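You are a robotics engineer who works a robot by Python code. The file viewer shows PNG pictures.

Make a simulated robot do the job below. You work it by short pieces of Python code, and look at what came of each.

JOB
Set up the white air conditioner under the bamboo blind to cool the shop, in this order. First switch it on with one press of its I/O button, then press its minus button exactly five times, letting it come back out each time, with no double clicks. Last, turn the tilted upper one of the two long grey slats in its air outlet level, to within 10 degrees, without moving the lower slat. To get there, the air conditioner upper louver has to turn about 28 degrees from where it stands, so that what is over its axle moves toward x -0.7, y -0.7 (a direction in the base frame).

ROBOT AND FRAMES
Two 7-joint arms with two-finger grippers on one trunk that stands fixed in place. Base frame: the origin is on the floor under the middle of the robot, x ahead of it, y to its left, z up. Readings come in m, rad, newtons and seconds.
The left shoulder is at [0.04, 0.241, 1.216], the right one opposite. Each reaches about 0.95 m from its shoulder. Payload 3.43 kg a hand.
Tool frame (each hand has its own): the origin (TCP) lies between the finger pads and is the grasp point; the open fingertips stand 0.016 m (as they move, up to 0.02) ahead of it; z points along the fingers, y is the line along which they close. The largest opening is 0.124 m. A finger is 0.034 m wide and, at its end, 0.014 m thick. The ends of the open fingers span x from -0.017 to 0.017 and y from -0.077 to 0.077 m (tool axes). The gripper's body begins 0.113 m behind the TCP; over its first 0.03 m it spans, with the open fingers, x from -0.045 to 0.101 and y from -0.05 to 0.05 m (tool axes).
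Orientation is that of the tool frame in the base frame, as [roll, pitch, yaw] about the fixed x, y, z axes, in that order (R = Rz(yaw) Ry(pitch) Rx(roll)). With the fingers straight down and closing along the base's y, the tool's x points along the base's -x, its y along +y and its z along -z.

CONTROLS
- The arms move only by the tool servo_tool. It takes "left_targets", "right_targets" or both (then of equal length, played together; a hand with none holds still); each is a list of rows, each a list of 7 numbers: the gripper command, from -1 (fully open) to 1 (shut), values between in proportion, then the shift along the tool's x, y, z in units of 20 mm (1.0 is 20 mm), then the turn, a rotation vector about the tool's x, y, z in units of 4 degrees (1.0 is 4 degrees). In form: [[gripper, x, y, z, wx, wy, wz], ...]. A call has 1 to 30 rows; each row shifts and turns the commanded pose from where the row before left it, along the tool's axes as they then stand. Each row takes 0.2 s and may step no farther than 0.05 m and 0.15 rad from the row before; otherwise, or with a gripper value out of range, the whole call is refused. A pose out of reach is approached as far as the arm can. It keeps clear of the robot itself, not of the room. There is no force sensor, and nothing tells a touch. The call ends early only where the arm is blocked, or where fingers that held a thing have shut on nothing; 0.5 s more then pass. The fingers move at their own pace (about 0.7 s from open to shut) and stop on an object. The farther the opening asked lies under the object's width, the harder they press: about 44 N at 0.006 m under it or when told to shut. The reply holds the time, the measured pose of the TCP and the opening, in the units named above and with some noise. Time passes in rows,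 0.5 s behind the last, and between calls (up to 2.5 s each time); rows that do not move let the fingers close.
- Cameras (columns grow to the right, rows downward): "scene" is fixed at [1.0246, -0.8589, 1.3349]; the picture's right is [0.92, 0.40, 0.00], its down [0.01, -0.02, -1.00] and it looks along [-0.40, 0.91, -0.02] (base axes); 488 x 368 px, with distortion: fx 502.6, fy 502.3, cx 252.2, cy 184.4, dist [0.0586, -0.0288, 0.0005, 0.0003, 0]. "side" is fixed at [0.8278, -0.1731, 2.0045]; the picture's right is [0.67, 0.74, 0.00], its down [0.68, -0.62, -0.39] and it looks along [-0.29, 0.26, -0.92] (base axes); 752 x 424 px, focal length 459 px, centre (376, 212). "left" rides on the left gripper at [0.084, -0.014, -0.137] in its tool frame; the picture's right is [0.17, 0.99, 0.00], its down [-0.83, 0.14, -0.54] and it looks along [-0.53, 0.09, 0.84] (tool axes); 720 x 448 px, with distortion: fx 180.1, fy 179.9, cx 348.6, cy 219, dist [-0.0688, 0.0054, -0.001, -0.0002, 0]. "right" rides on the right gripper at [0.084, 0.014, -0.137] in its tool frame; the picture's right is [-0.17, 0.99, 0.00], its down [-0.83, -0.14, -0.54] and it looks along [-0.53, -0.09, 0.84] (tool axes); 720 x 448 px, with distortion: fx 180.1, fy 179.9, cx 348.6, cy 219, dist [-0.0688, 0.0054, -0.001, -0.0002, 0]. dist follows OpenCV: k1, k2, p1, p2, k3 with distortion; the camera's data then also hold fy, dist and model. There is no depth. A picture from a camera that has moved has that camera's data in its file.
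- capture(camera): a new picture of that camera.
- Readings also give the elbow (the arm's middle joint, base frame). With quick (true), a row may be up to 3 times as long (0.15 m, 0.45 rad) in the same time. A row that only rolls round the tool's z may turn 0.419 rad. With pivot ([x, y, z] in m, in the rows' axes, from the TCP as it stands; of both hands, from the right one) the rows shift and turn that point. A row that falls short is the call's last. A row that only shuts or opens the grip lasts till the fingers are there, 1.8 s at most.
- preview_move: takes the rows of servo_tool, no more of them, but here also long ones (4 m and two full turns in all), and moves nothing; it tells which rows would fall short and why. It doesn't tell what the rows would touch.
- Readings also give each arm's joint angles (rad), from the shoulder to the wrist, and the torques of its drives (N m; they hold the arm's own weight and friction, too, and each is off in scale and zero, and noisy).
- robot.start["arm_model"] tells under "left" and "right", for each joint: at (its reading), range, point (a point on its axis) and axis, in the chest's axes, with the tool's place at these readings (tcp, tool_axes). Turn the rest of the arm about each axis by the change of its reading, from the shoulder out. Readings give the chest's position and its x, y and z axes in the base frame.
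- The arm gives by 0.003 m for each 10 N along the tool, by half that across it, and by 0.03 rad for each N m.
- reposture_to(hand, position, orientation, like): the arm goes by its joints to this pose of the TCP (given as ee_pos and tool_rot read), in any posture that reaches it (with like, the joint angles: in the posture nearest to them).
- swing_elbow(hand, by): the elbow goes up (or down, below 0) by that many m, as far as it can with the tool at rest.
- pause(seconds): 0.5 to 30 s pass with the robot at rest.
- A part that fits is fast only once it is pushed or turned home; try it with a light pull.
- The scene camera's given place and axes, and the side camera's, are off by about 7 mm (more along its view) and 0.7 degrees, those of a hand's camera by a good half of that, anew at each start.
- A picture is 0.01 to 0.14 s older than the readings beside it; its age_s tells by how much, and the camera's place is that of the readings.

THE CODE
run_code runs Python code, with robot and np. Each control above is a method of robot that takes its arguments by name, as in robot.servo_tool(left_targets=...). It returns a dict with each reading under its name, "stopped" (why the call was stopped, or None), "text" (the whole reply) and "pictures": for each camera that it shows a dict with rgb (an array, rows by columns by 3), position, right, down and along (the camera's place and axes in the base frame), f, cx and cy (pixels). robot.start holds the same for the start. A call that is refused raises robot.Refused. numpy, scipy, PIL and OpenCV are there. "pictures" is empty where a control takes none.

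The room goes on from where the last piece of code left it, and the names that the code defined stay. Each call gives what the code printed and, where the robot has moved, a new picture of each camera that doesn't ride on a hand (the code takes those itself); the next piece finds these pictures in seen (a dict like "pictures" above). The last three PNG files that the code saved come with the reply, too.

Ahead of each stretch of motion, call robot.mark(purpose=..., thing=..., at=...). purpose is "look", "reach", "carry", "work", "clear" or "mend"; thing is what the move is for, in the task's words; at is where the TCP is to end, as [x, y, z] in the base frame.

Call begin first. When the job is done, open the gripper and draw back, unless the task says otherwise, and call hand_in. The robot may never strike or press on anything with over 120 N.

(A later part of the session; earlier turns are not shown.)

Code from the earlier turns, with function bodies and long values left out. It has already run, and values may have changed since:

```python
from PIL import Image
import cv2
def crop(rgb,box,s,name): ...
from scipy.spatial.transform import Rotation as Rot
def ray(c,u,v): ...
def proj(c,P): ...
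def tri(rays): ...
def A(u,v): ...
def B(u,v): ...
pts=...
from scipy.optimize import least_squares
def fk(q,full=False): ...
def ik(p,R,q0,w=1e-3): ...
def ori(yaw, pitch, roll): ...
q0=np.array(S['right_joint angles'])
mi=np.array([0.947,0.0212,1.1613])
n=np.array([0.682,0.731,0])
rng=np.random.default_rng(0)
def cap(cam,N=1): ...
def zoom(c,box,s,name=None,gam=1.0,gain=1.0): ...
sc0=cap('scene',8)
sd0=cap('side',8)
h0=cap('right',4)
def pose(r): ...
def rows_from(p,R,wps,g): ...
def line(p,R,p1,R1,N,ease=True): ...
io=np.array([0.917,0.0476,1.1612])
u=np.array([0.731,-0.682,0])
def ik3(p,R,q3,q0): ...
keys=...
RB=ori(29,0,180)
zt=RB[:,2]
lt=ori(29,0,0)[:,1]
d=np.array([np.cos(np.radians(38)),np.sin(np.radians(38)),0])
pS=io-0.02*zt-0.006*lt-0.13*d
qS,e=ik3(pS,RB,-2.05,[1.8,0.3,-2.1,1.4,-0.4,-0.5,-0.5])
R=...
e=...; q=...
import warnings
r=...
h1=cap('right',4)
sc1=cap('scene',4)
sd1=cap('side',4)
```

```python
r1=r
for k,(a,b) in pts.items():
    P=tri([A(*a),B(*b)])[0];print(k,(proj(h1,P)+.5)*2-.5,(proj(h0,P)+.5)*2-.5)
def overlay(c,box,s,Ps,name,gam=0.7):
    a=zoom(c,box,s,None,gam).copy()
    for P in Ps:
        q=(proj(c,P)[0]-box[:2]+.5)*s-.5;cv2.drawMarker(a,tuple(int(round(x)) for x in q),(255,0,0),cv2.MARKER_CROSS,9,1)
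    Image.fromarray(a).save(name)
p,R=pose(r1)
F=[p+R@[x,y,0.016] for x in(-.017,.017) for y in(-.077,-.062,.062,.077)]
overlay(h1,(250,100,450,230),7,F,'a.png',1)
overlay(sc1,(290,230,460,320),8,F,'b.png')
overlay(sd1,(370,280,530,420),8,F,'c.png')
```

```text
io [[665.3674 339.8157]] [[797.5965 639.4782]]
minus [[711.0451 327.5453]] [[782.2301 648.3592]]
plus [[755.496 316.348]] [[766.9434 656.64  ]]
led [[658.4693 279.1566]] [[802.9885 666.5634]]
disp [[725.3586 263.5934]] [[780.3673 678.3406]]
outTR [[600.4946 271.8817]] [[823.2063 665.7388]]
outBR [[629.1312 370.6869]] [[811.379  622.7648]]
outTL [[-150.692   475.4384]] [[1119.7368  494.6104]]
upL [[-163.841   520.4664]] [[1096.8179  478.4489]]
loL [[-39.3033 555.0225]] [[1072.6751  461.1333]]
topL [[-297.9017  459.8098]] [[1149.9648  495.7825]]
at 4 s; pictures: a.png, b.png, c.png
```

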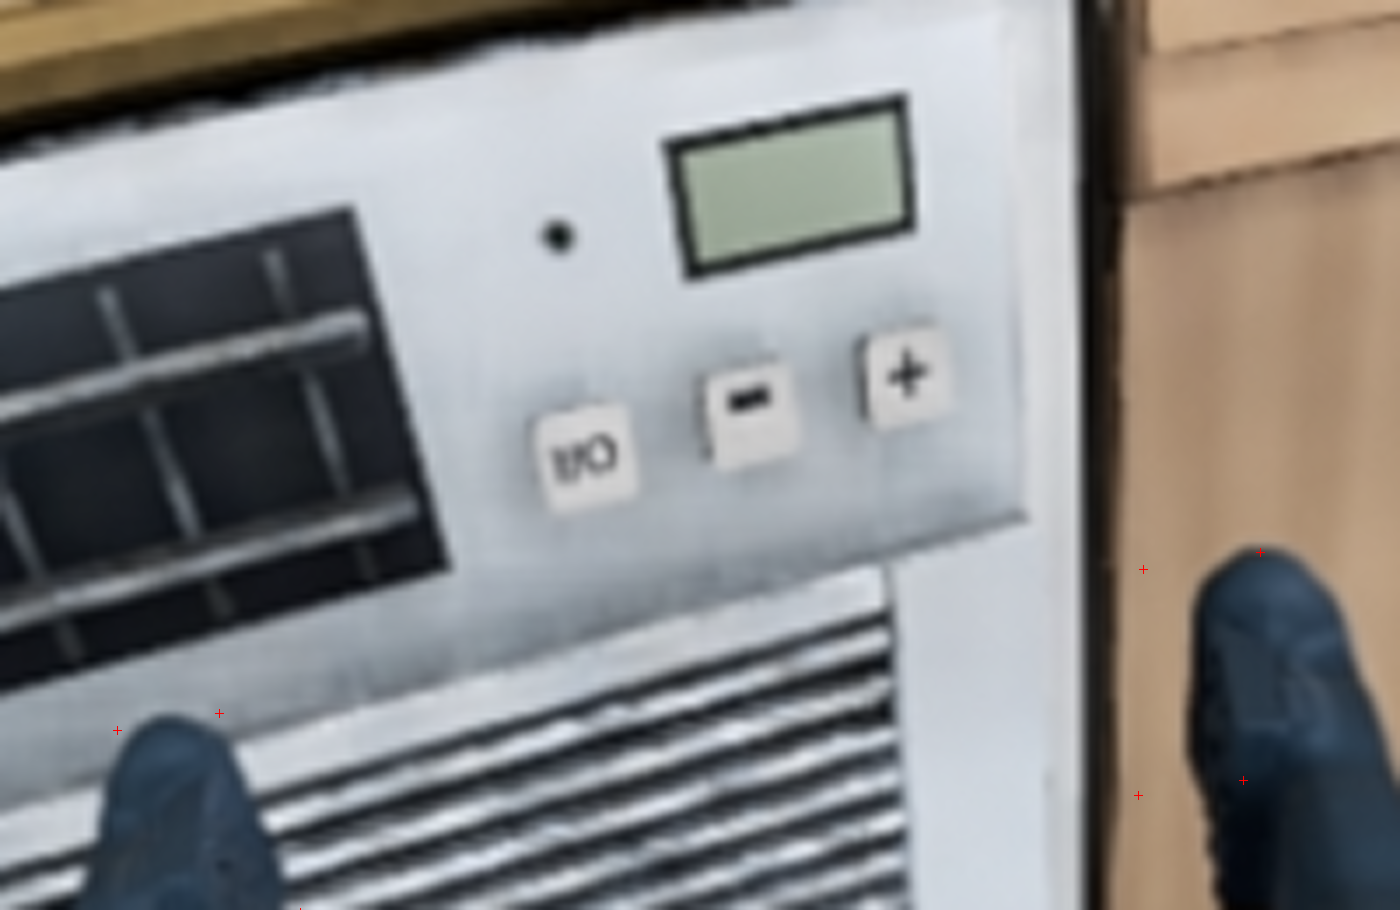

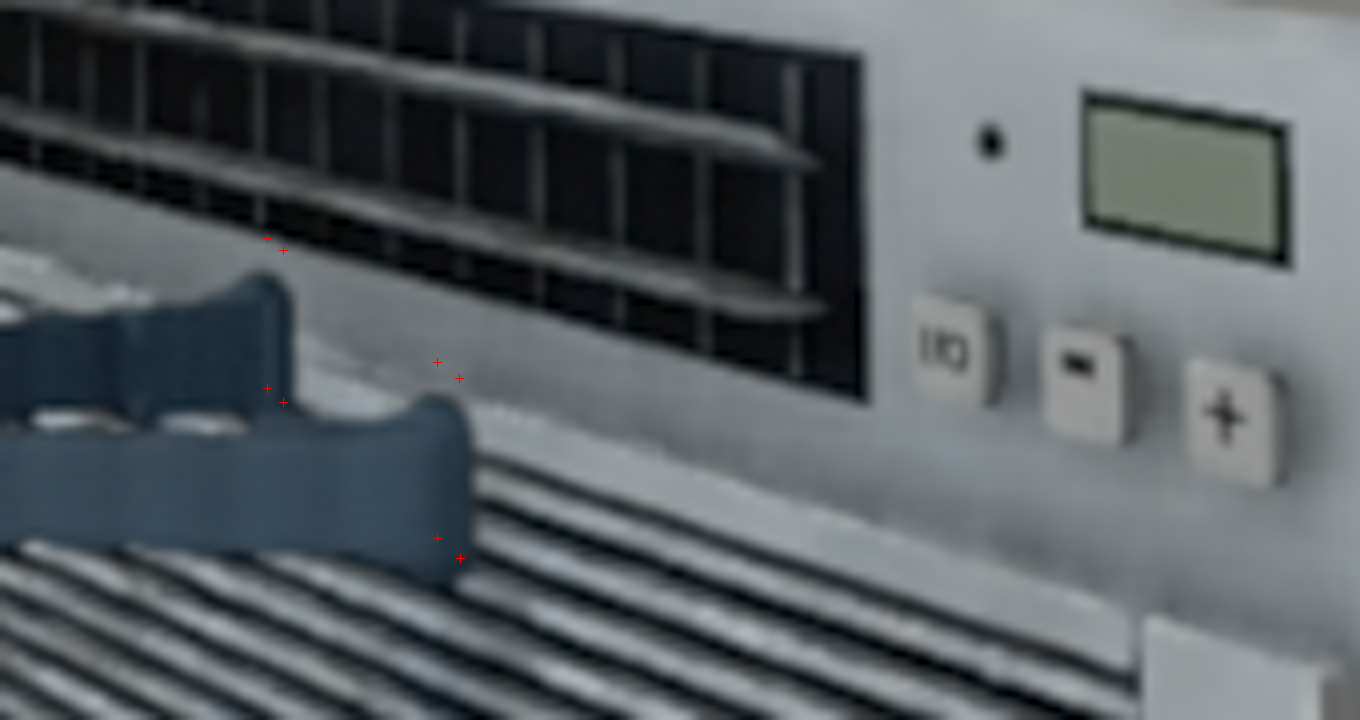

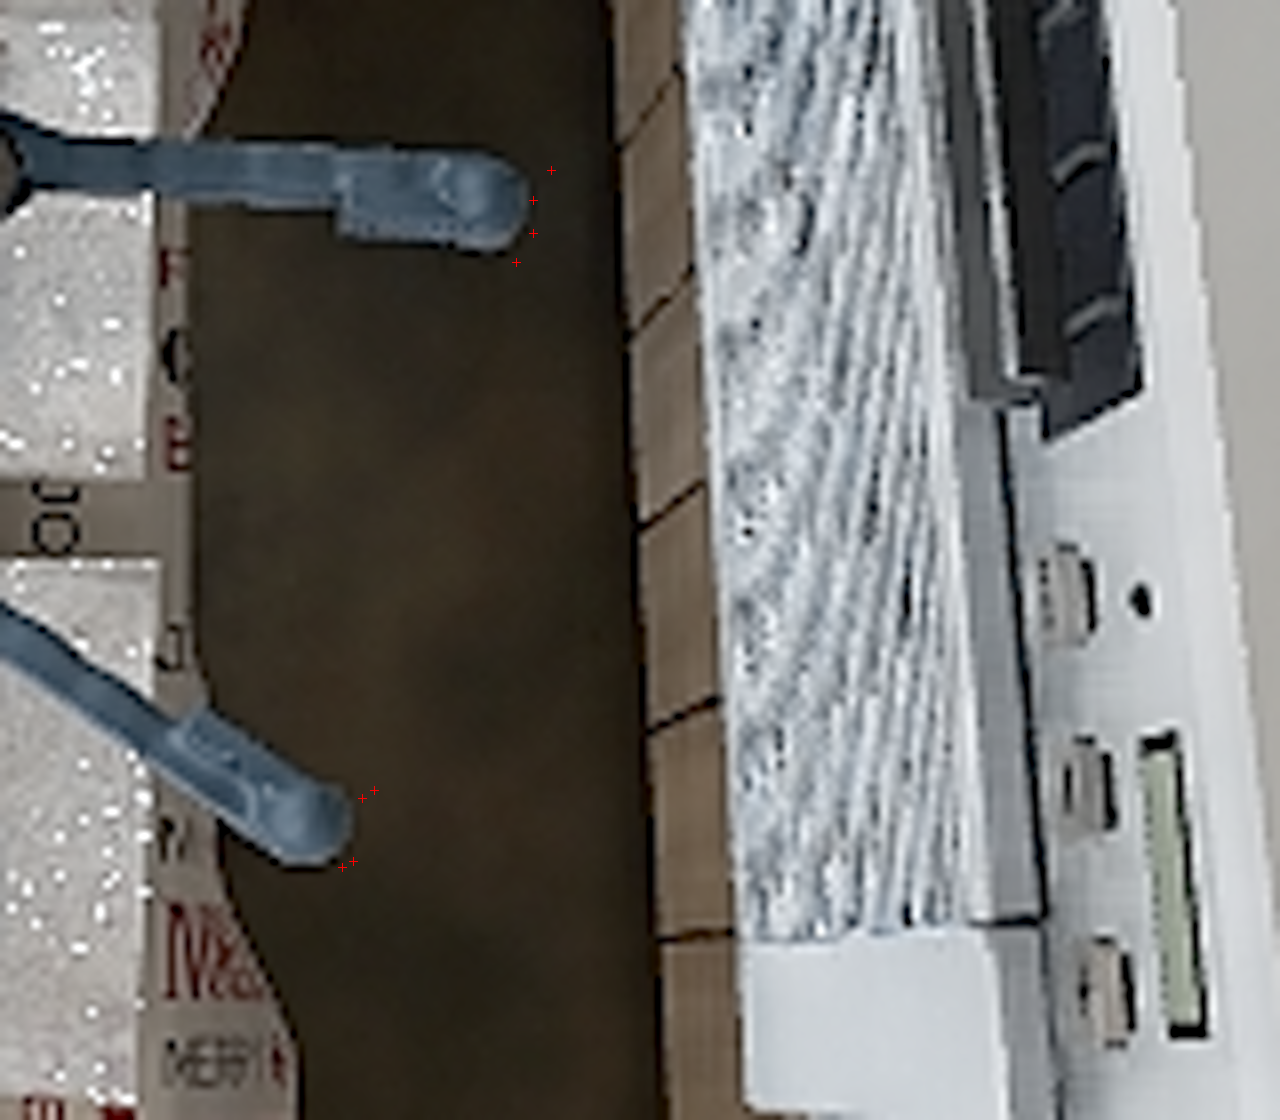

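```python
io1=io+0.003*n+[0,0,0.007]
cmd=[pS.copy(),RB.copy()]
def run(wps,g=1,preview=False):
    rows=rows_from(cmd[0],cmd[1],wps,g)
    if preview: return robot.preview_move(right_targets=rows)['text']
    r=robot.servo_tool(right_targets=rows)
    cmd[0],cmd[1]=np.array(wps[-1][0]),np.array(wps[-1][1])
    p,R=pose(r)
    print('stopped',r['stopped'],'t',r['time_s'],'p',p,'err mm (u,n,z)',(1000*np.array([(p-cmd[0])@u,(p-cmd[0])@n,(p-cmd[0])[2]])).round(1),'rot',Rot.from_matrix(cmd[1].T@R).as_rotvec(),'open',r['right_opening'])
    print(' q',r['right_joint angles'],'tau',r['right_joint torques'])
    return r
p2=io1-0.025*n-0.02*zt-0.007*lt
w=line(*cmd,p2,RB,8)
pm=mi+[0,0,0.007]+0.011*n-0.02*zt-0.007*lt
print(run(w+[(p2+0.033*n,RB),(p2+0.01*n,RB),(pm-0.023*n,RB),(pm,RB)],preview=True))
robot.mark(purpose='reach',thing='I/O button of the air conditioner',at=[float(x) for x in p2])
r2=run(w)
h2=cap('right',4);sc2=cap('scene',4);sd2=cap('side',4)
p,R=pose(r2)
F=[p+R@[x,y,0.02] for x in(-.017,.017) for y in(-.014,0,.014)]
overlay(h2,(250,70,450,230),6,F,'a.png',1)
overlay(sc2,(340,230,460,310),10,F,'b.png')
overlay(sd2,(440,310,540,420),10,F,'c.png')
```

```text
every row is in reach
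stopped None t 6.3 p [0.8878 0.0148 1.1684] err mm (u,n,z) [ 0.5 -0.7  0.2] rot [-0.0007  0.0005 -0.0006] open 0.0
 q [1.635, 0.216, -1.885, 0.953, -0.494, -0.33, -0.665] tau [28.01, 0.06, 8.49, -2.05, -0.25, -0.71, 0.08]
at 6 s; pictures: scene, side, a.png, b.png, c.png
```

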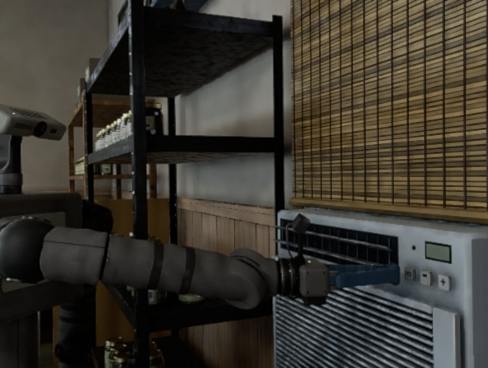

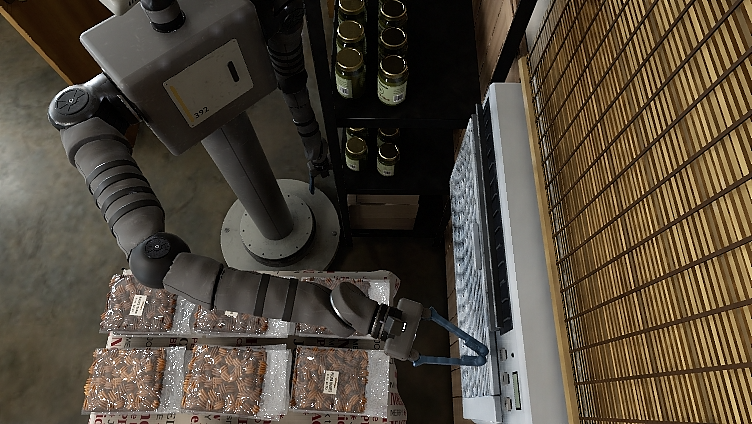

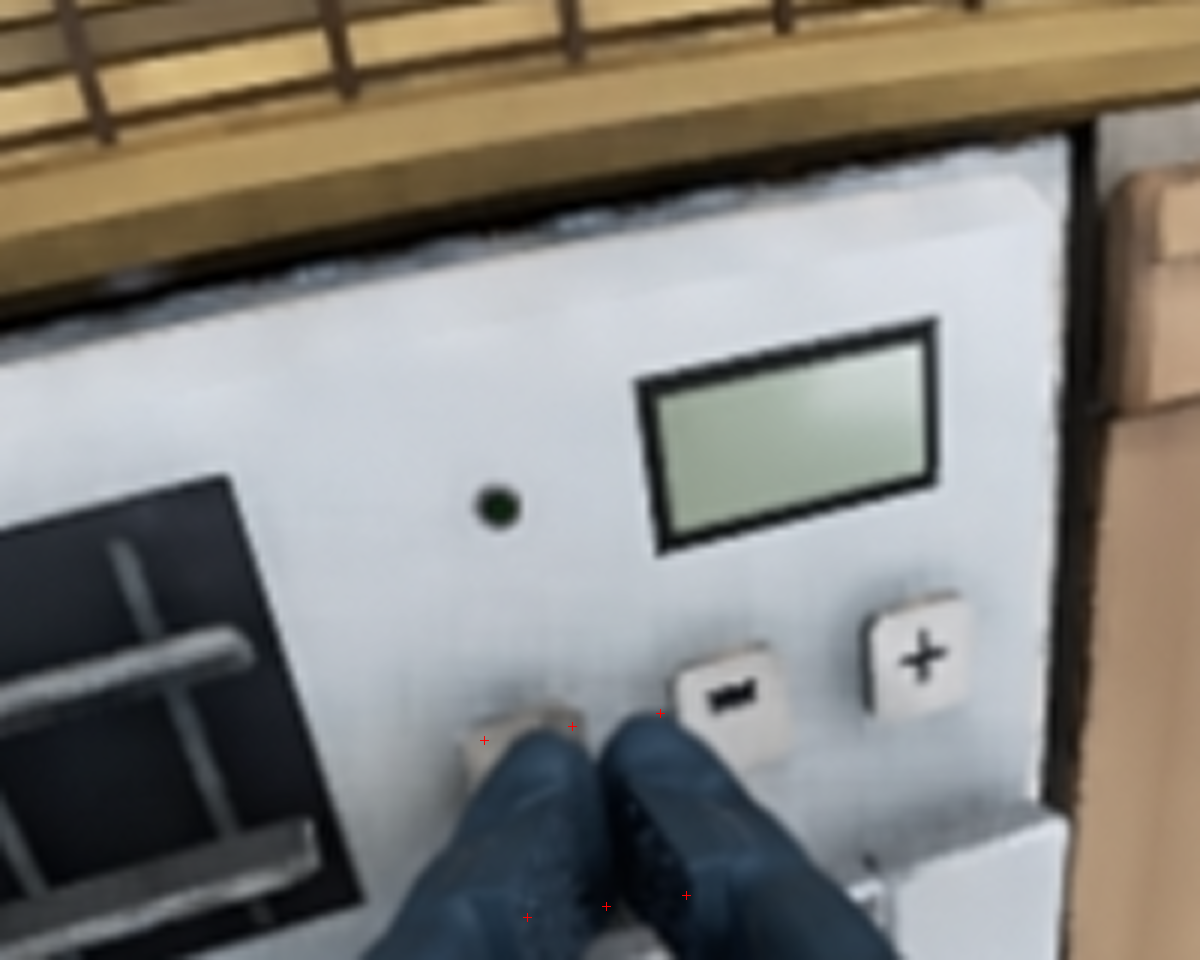

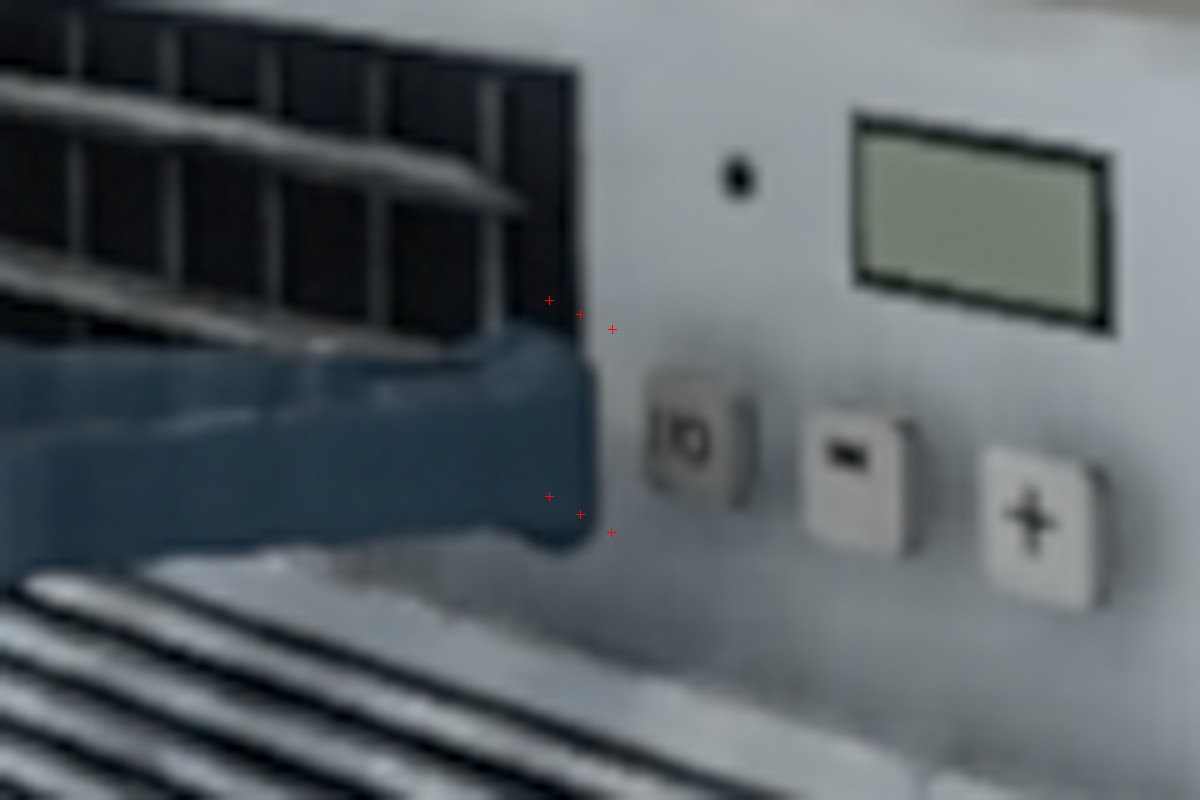

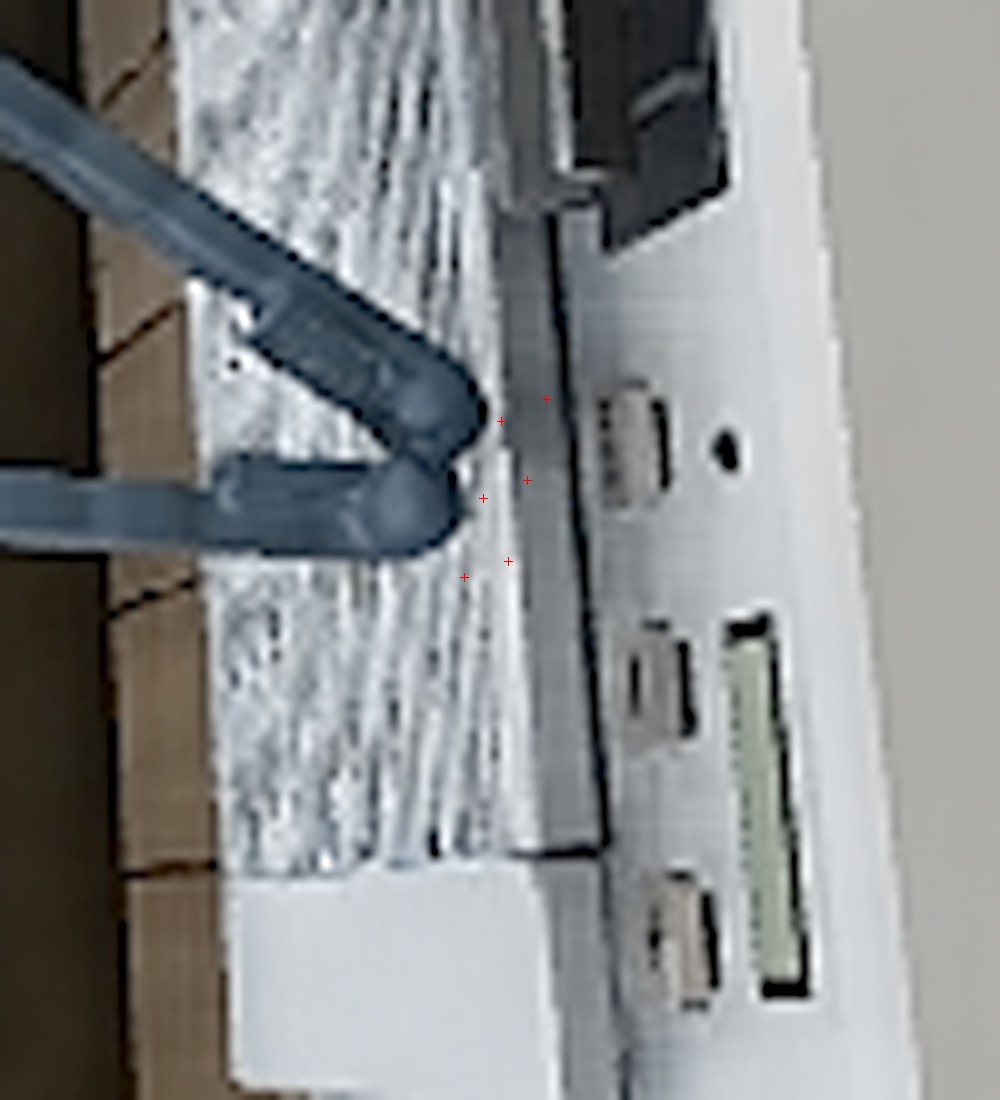

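```python
def Z(box,s): return lambda u_,v_:np.array([box[0]+(u_+.5)/s-.5,box[1]+(v_+.5)/s-.5])
zs0=Z((360,228),12);zd0=Z((475,300),9);zh1=Z((250,100),7);zh2=Z((250,70),6);zA=Z((260,190),5);zB=Z((430,70),4);z2=Z((0,0),2)
zs1=Z((290,230),8);zd1=Z((370,280),8);zs2=Z((340,230),10);zd2=Z((440,310),10)
cams={'sc':sc0,'sd':sd0,'h0':h0,'h1':h1,'h2':h2}
obs={'led':{'sc':zs0(645,238),'sd':zd0(338,495),'h1':zh1(558,236),'h2':zh2(498,507),'h0':z2(805,668)},
'outTR':{'sc':zs0(455,102),'sd':zd0(340,260),'h1':zh1(354,205),'h2':zh2(229,474),'h0':z2(825,667)},
'outBR':{'sc':zs0(465,632),'sd':zd0(230,318),'h1':zh1(452,570),'h2':zh2(364,902)},
'dTL':{'sc':zs0(780,156),'sd':zd0(378,642),'h1':zh1(662,141),'h2':zh2(634,380)},
'dTR':{'sc':zs0(1097,209),'sd':zd0(413,986),'h1':zh1(906,92),'h2':zh2(938,316)},
'dBR':{'sc':zs0(1099,428),'sd':zd0(372,989),'h1':zh1(917,231),'h2':zh2(939,484)},
'dBL':{'sc':zs0(783,365),'sd':zd0(337,648),'h1':zh1(687,282),'h2':zh2(658,556)},
'io':{'sc':zs0(580,550),'sd':zd0(232,490),'h1':zh1(587,459)},
'plus':{'sc':zs0(997,650),'sd':zd0(275,937),'h1':zh1(908,373),'h2':zh2(923,657)},
'minus':{'sc':zs0(777,570),'sd':zd0(257,708),'h1':zh1(749,399),'h2':zh2(732,695)},
'outTL':{'sc':zA(103,143),'sd':zB(236,107),'h0':z2(1125,499)},
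'outBL':{'sc':zA(103,290),'h1':z2(30,541),'h0':z2(1075,463)},
}
names=list(obs)
def adj(k,x):
    c=dict(cams[k]);i={'sc':0,'sd':6}.get(k,12);e=x[i:i+6]
    Rc=np.stack([c['right'],c['down'],c['along']],1)
    c['position']=c['position']+Rc@e[:3];Rn=Rc@Rot.from_rotvec(e[3:]).as_matrix()
    c['right'],c['down'],c['along']=Rn.T;return c
P1,R1=pose(r1);P2,R2=pose(r2)
# finger-end capsule centres (tool coords) and where they show
known=[('sd',P1+R1@[0,-.0695,.0085],zd1(488,203)),('sd',P1+R1@[0,.0695,.0085],zd1(309,825)),
('sd',P2+R2@[0,-.0075,.0085],zd2(433,418)),('sd',P2+R2@[0,.0075,.0085],zd2(410,508)),
('sc',P1+R1@[0,.0695,.0085],zs1(435,492)),('sc',P1+R1@[0,-.0695,.0085],zs1(261,350)),('sc',P2+R2@[0,.0075,.0085],zs2(555,448)),
('h1',P1+R1@[.0095,-.0695,.0085],zh1(182,775)),('h1',P1+R1@[.0095,.0695,.0085],zh1(1260,612)),
('h2',P2+R2@[.0095,-.0075,.0085],zh2(552,782)),('h2',P2+R2@[.0095,.0075,.0085],zh2(650,765))]
def res(x):
    C={k:adj(k,x) for k in cams};o=[]
    for j,nm in enumerate(names):
        for k,uv in obs[nm].items(): o+=list((proj(C[k],x[18+3*j:21+3*j])[0]-uv)/0.4)
    for k,P,uv in known: o+=list((proj(C[k],P)[0]-uv)/(0.6 if k[0]=='s' else 1.2))
    o+=list(x[:18]/np.r_[[.007]*3,[.012]*3,[.007]*3,[.012]*3,[.004]*3,[.007]*3])
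    return np.array(o)
x0=np.r_[np.zeros(18),np.concatenate([tri([ray(cams[k],*uv) for k,uv in obs[nm].items()])[0] for nm in names])]
sol=least_squares(res,x0,loss='soft_l1',x_scale=0.001);X=sol.x
print(np.round(sol.fun,1));print(X[:18].reshape(3,6))
W={nm:X[18+3*j:21+3*j] for j,nm in enumerate(names)}
uu=W['outTR']+W['outBR']-W['outTL']-W['outBL'];print(uu/2);uu[2]=0;u=uu/np.linalg.norm(uu);n=np.array([-u[1],u[0],0]);up=np.array([0,0,1.]);print(u,n)
O=W['io'].copy();O[2]=0
def L(P): return 1000*np.array([(P-O)@u,(P-O)@n,P[2]])
def G(a,b,c): return O+(a*u+b*n+c*up)/1000
for k in W: print(k,W[k],L(W[k]).round(1))
for y in(-.0075,.0075): print('finger front',L(P2+R2@[0,y,.0085]+.0075*n))
```

```text
[-0.2 -0.4  0.2 -0.2  0.5  0.4  0.  -0.   0.2  0.1  0.3  0.5 -0.5 -0.1  0.5 -0.1 -0.3  0.   0.6  1.1 -0.5  0.1  0.6  0.2 -0.1 -0.5  0.1  0.3 -0.2
  0.1  0.3 -0.4  0.7 -0.5 -0.1  0.3 -0.7 -0.5  0.3  0.9  0.4 -0.  -0.4  0.4  0.3  0.3 -0.6  0.1  0.1 -0.5 -0.4  0.  -0.   0.2 -0.3  1.1 -0.3 -0.
 -0.4 -0.1 -0.1  0.2  0.1 -0.1  0.1 -0.2  0.5 -0.1 -0.2 -0.6  0.2 -0.2  0.   0.1  0.2 -0.   0.1 -0.7  0.1 -0.5  0.3  0.4 -0.1  0.2  0.  -0.1  0.
  0.1  0.6 -0.4 -0.1 -0.3 -0.6 -3.1 -0.7  0.8  0.4 -1.  -0.2  0.6  0.4 -0.2  0.1 -0.5 -0.6 -0.3  0.3  0.5 -0.  -0.3 -0.7 -0.4 -0.2  0.7  0.1  1.
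 -1.1 -0.3  0.8  0.4  0.6  1.  -0.   0.3  0.2  0.3  0.5  0.5 -1.   0.8  0.8  0.1  0.7  0.4]
[[-0.0077 -0.0023  0.0058  0.0051  0.0075  0.0121]
 [-0.      0.0023  0.0011  0.0034  0.0062  0.0064]
 [-0.004   0.0032  0.0033  0.0008  0.0047  0.0025]]
[ 0.3426 -0.3243  0.0021]
[ 0.7263 -0.6874  0.    ] [0.6874 0.7263 0.    ]
led [0.9244 0.048  1.2108] [   5.3    7.6 1210.8]
outTR [0.8953 0.0756 1.2253] [ -34.8    7.6 1225.3]
outBR [0.8951 0.0762 1.1462] [ -35.3    8.  1146.2]
dTL [0.944  0.0302 1.2253] [  31.9    8.2 1225.3]
dTR [ 0.9855 -0.0091  1.2254] [  89.     8.2 1225.4]
dBR [ 0.986  -0.0088  1.1964] [  89.1    8.7 1196.4]
dBL [0.9442 0.0304 1.1961] [  31.8    8.5 1196.1]
io [0.9153 0.0461 1.1654] [   0.     0.  1165.4]
plus [ 0.9735 -0.0087  1.1667] [  80.     0.2 1166.7]
minus [0.9442 0.0188 1.1699] [  39.8    0.  1169.9]
outTL [0.5529 0.3994 1.2227] [-506.     7.5 1222.7]
outBL [0.5522 0.401  1.1447] [-507.6    8.1 1144.7]
finger front [  -2.9813  -23.7793 1168.3999]
finger front [  11.3154  -28.3186 1168.4089]
at 6 s; pictures: none, as the robot has not moved
```

```python
off=RB@[0,-.0075,.0085]+.0075*n
def tip(a,b,c=1166): return (G(a,b,c)-off,RB)
print(L(cmd[0]+off))
robot.mark(purpose='work',thing='I/O button of the air conditioner',at=[float(x) for x in tip(-2.5,6)[0]])
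ra=run([tip(-3,-16,1167),tip(-2.5,-8),tip(-2.5,-2),tip(-2.5,2.5),tip(-2.5,6)])
print(L(pose(ra)[0]+off))
ha=cap('right');sda=cap('side')
rb=run([tip(-2.5,-2),tip(-2.5,-12)])
hb=cap('right',2);scb=cap('scene',2)
Image.fromarray(np.hstack([zoom(ha,(270,80,450,230),4),zoom(hb,(270,80,450,230),4)])).save('a.png')
zoom(scb,(340,230,460,310),8,'b.png',.7);zoom(sda,(440,310,540,420),7,'c.png',.7)
```

```text
[  -3.5366  -23.0625 1168.2   ]
stopped None t 7.7 p [0.9082 0.0338 1.1666] err mm (u,n,z) [ 1.3 -2.   0.6] rot [-0.0017  0.0031 -0.0021] open 0.0
 q [1.567, 0.11, -1.777, 0.744, -0.682, -0.213, -0.625] tau [27.03, -0.73, 6.83, -1.33, -0.16, -0.36, 0.0]
[  -1.2346    4.0397 1166.6   ]
stopped None t 8.6 p [0.8947 0.0248 1.1657] err mm (u,n,z) [-2.4  0.2 -0.3] rot [-0.0007  0.0041 -0.0025] open 0.0
 q [1.606, 0.175, -1.85, 0.873, -0.552, -0.29, -0.654] tau [29.42, 1.19, 7.31, -1.85, -0.14, -0.67, 0.03]
at 9 s; pictures: scene, side, a.png, b.png, c.png
```

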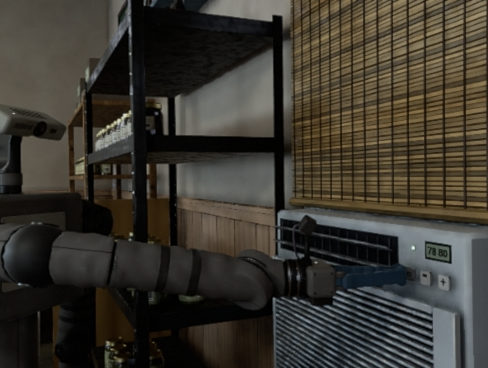

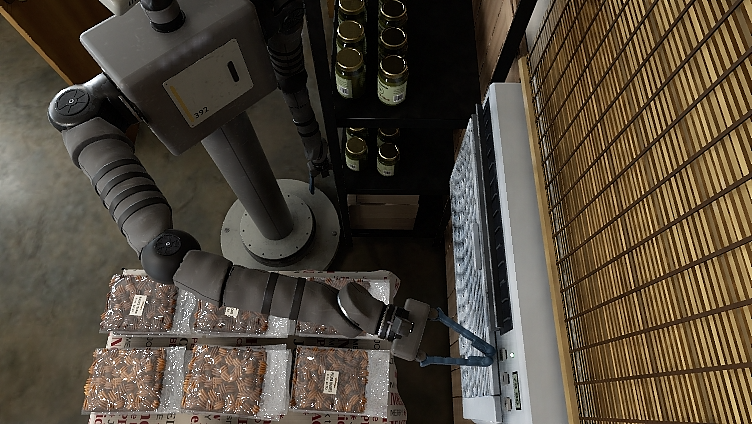

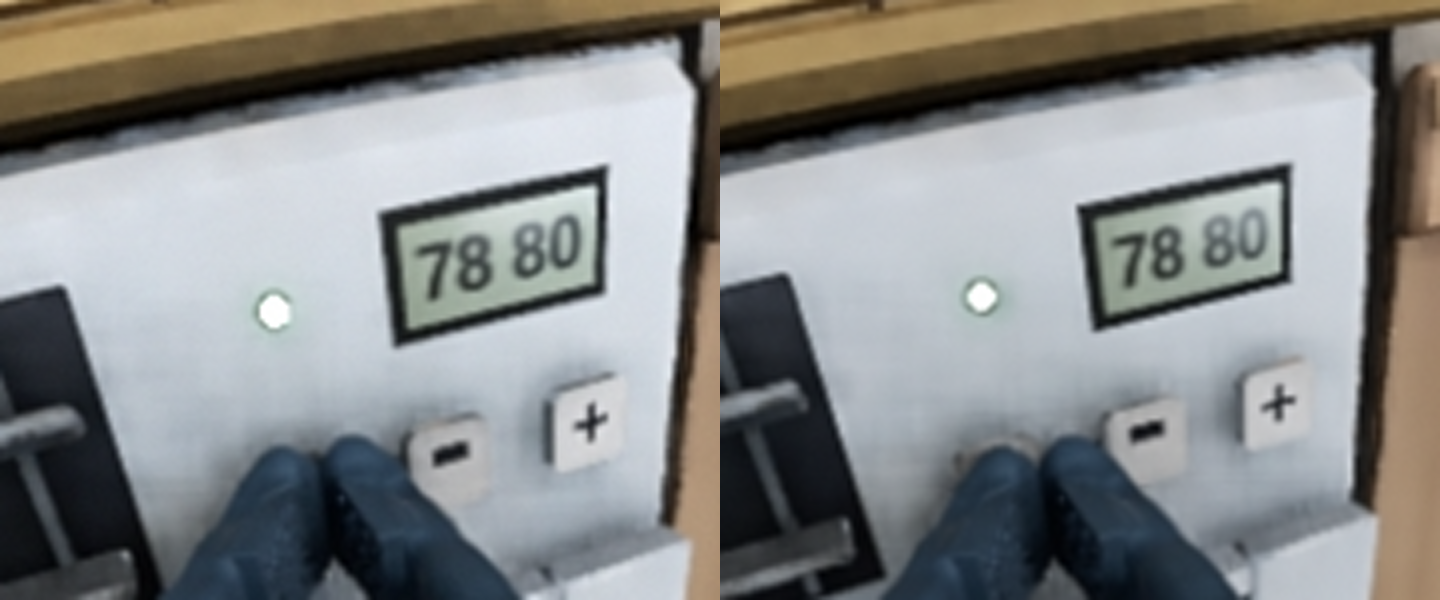

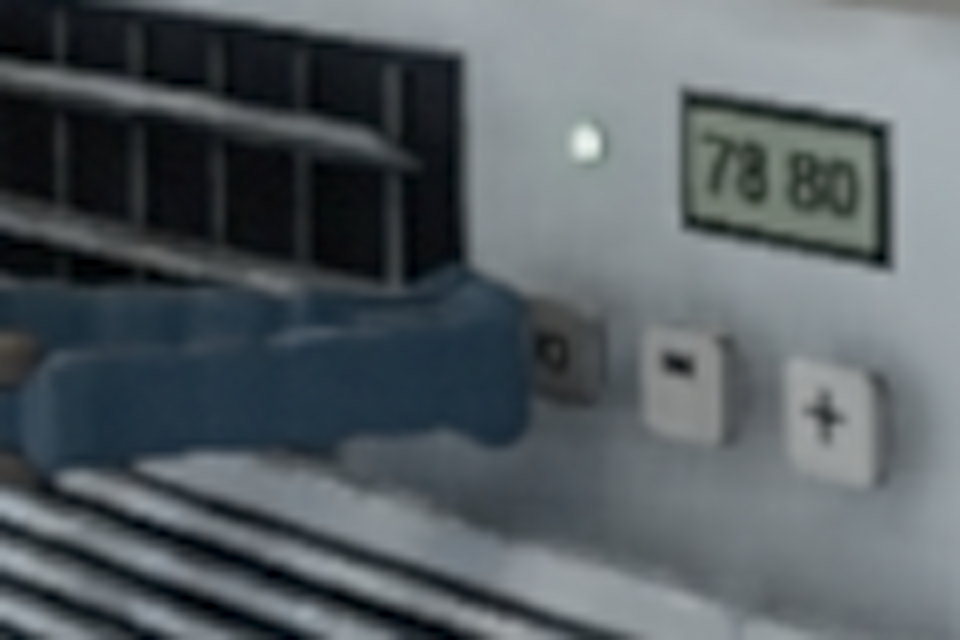

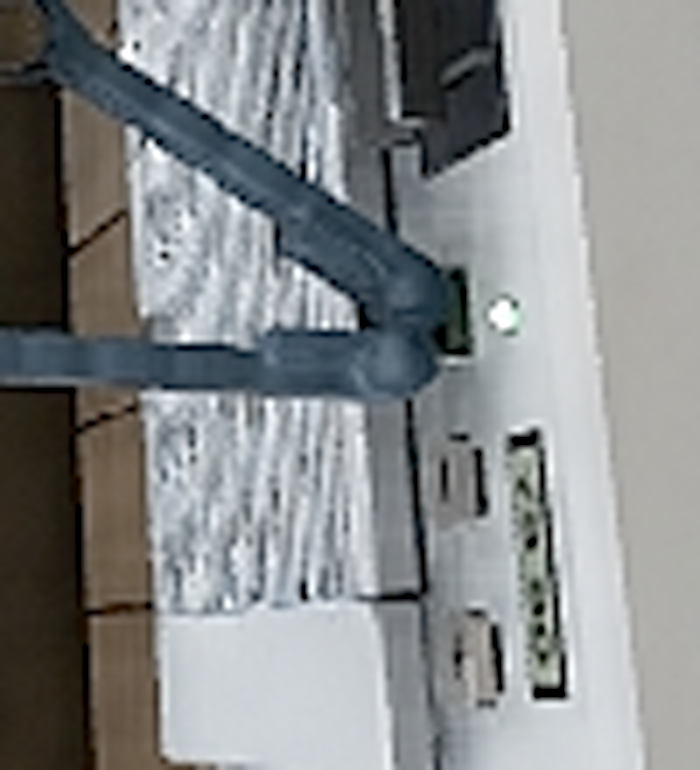

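```python
w1=[tip(5,-13),tip(17,-13),tip(29,-12),tip(35.5,-10),tip(37,-8)]
wp=[tip(37,-2),tip(37,2.5),tip(37,6)];wr=[tip(37,-1),tip(37,-8)]
print(run(w1+wp+wr,preview=True))
robot.mark(purpose='reach',thing='minus button of the air conditioner',at=[float(x) for x in w1[-1][0]])
r=run(w1);a=L(pose(r)[0]+off);print(a)
assert r['stopped'] is None and abs(a[0]-37)<4 and abs(a[2]-1166)<4
robot.mark(purpose='work',thing='minus button of the air conditioner',at=[float(x) for x in wp[-1][0]])
ra=run(wp);print(L(pose(ra)[0]+off));ha=cap('right');sda=cap('side')
rb=run(wr);print(L(pose(rb)[0]+off));hb=cap('right',2);sdb=cap('side',2)
Image.fromarray(np.hstack([zoom(ha,(270,80,450,230),4),zoom(hb,(270,80,450,230),4)])).save('a.png')
Image.fromarray(np.hstack([zoom(sda,(440,310,540,420),7,None,.7),zoom(sdb,(440,310,540,420),7,None,.7)])).save('b.png')
```

```text
every row is in reach
stopped None t 10.2 p [ 0.9271 -0.0017  1.1659] err mm (u,n,z) [-0.1 -0.7 -0.1] rot [-0.0017  0.0001 -0.0038] open 0.0
 q [1.415, 0.101, -1.285, 0.611, -1.169, 0.038, -0.733] tau [28.74, -0.47, 6.21, 3.41, 0.06, -0.71, -0.04]
[  36.8953   -8.7498 1165.9   ]
stopped None t 11.3 p [0.9363 0.008  1.1666] err mm (u,n,z) [-0.1 -1.4  0.6] rot [ 0.0004  0.0025 -0.0012] open 0.0
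 q [1.37, -0.038, -0.881, 0.414, -1.18, 0.195, -1.203] tau [28.04, -1.95, 3.03, 5.51, 0.17, -0.07, -0.04]
[  36.9088    4.6192 1166.6   ]
stopped None t 12.4 p [ 0.9275 -0.0018  1.166 ] err mm (u,n,z) [ 0.3 -0.5  0. ] rot [-0.0007  0.0022 -0.0017] open 0.0
 q [1.398, 0.093, -1.222, 0.604, -1.285, 0.058, -0.688] tau [30.05, 0.16, 5.6, 4.13, 0.17, -0.74, 0.04]
[  37.2546   -8.5474 1166.    ]
at 12 s; pictures: scene, side, a.png, b.png
```

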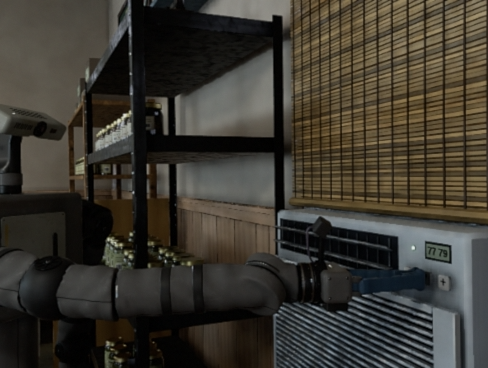

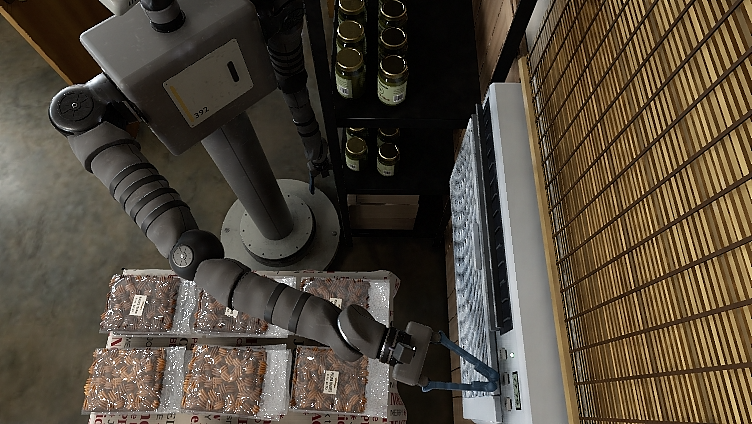

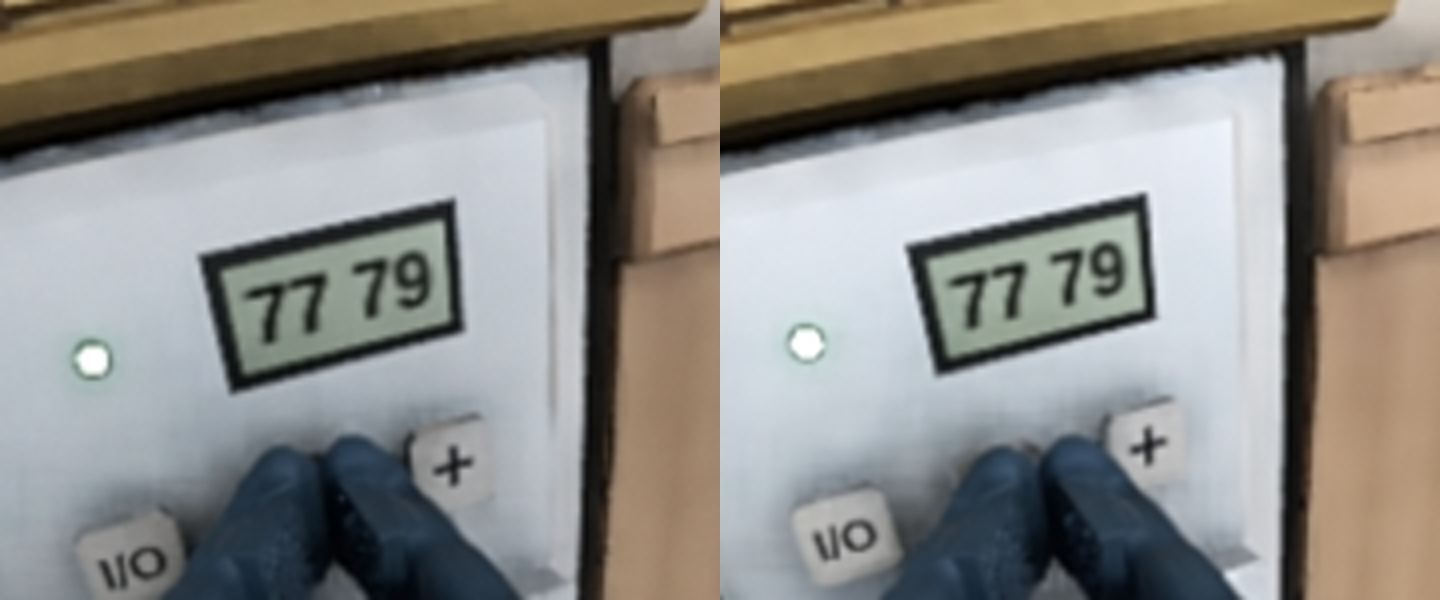

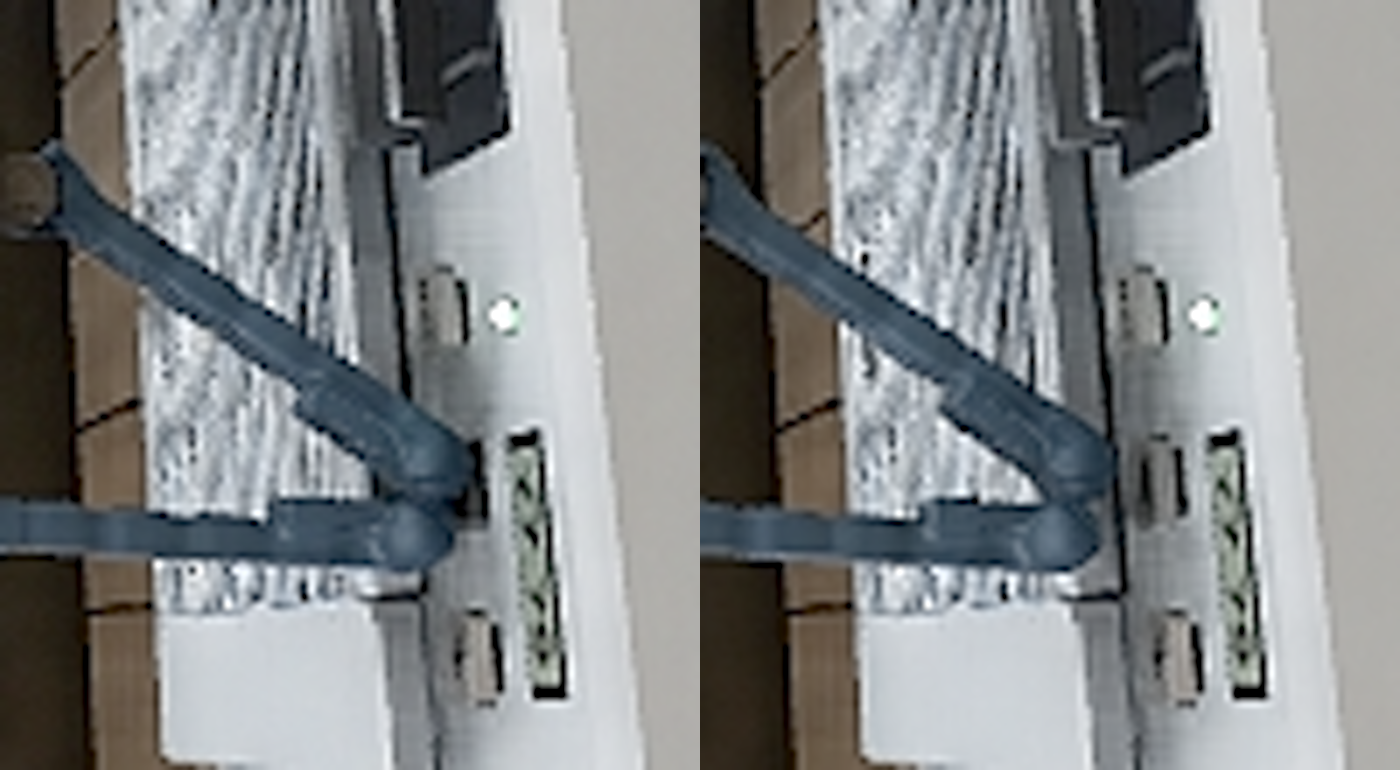

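```python
ims=[]
for i in range(3):
    robot.mark(purpose='work',thing='minus button of the air conditioner',at=[float(x) for x in wp[-1][0]])
    ra=run(wp);print(L(pose(ra)[0]+off))
    rb=run(wr);a=L(pose(rb)[0]+off);print(a);hb=cap('right',2);ims.append(zoom(hb,(270,110,420,230),3))
    if ra['stopped'] or rb['stopped'] or abs(a[0]-37)>4: break
Image.fromarray(np.hstack(ims)).save('a.png')
```

```text
stopped None t 13.6 p [0.935  0.0084 1.1659] err mm (u,n,z) [-1.3 -2.  -0.1] rot [-0.0007  0.0037 -0.0031] open 0.0
 q [1.358, -0.044, -0.817, 0.422, -1.307, 0.208, -1.145] tau [29.09, -2.63, 3.21, 6.92, 0.23, 0.08, -0.03]
[  35.6897    4.016  1165.9   ]
stopped None t 14.6 p [ 0.9277 -0.0013  1.1654] err mm (u,n,z) [ 0.1 -0.  -0.6] rot [-0.0016  0.0026 -0.0011] open 0.0
 q [1.382, 0.084, -1.161, 0.602, -1.419, 0.08, -0.623] tau [29.54, 0.25, 5.5, 4.43, -0.12, -0.79, 0.03]
[  37.0561   -8.0468 1165.4   ]
stopped None t 16.0 p [0.9371 0.0087 1.1657] err mm (u,n,z) [ 0.  -0.3 -0.3] rot [-0.0037  0.0037 -0.0031] open 0.0
 q [1.358, -0.045, -0.812, 0.419, -1.307, 0.208, -1.152] tau [29.56, -2.74, 3.31, 7.06, 0.23, 0.19, -0.08]
[  37.0086    5.6775 1165.7   ]
stopped None t 17.2 p [ 0.9287 -0.0017  1.1661] err mm (u,n,z) [1.1 0.4 0.1] rot [-0.0007  0.0021 -0.0019] open 0.0
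 q [1.377, 0.082, -1.143, 0.6, -1.417, 0.086, -0.644] tau [30.25, 0.24, 4.98, 4.75, 0.06, -0.76, 0.1]
[  38.0573   -7.6499 1166.1   ]
stopped None t 18.3 p [0.9371 0.0074 1.1656] err mm (u,n,z) [ 0.9 -1.3 -0.4] rot [-0.0017  0.0023 -0.0016] open 0.0
 q [1.358, -0.044, -0.812, 0.421, -1.307, 0.209, -1.152] tau [28.35, -2.76, 3.41, 6.75, 0.13, 0.04, -0.04]
[  37.9022    4.7334 1165.6   ]
stopped None t 19.6 p [ 0.927  -0.0016  1.166 ] err mm (u,n,z) [-0.2 -0.7  0. ] rot [-0.0017  0.0015 -0.001 ] open 0.0
 q [1.382, 0.087, -1.168, 0.606, -1.424, 0.077, -0.611] tau [29.97, 0.22, 4.95, 4.64, 0.04, -0.7, 0.09]
[  36.754    -8.7459 1166.    ]
at 20 s; pictures: scene, side, a.png
```

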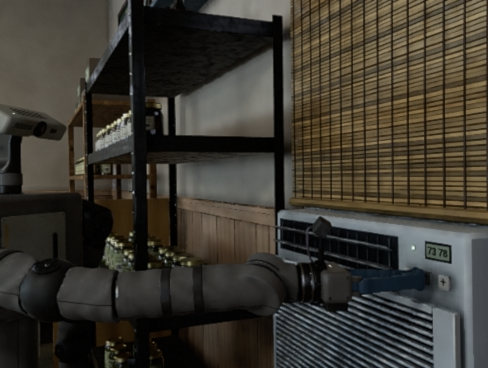

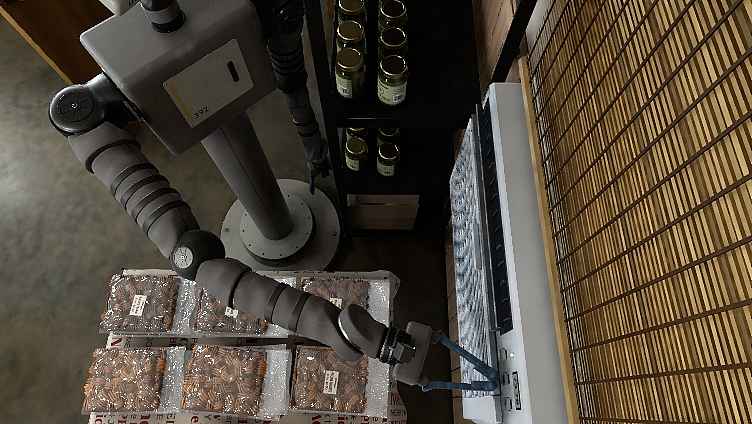

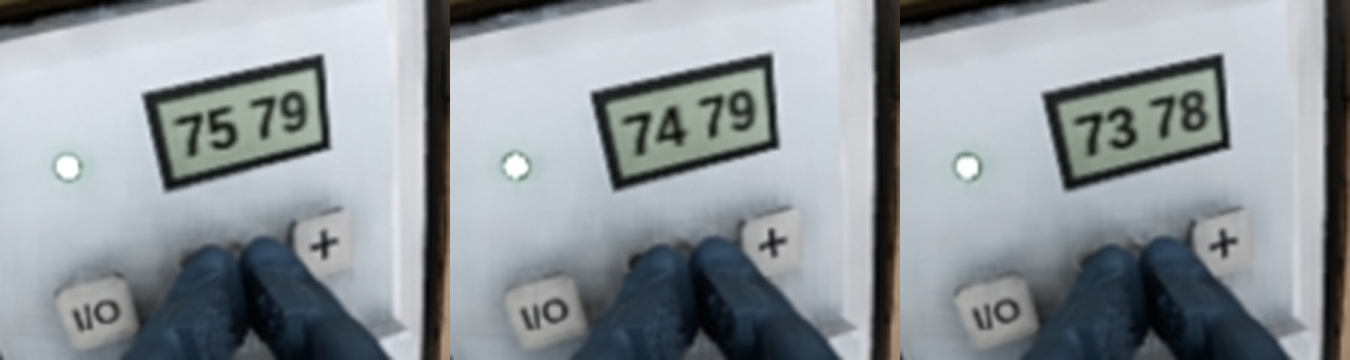

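```python
ims2=[]
for i in range(3):
    r=robot.pause(seconds=2.0);print(r['time_s'],L(pose(r)[0]+off));hb=cap('right',1);ims2.append(zoom(hb,(270,110,420,230),3))
Image.fromarray(np.vstack([np.hstack(ims),np.hstack(ims2)])).save('a.png')
```

```text
21.6 [  36.5438   -8.6694 1165.8   ]
23.6 [  36.5438   -8.6694 1165.8   ]
25.6 [  36.5438   -8.6694 1165.8   ]
at 26 s; pictures: scene, side, a.png
```

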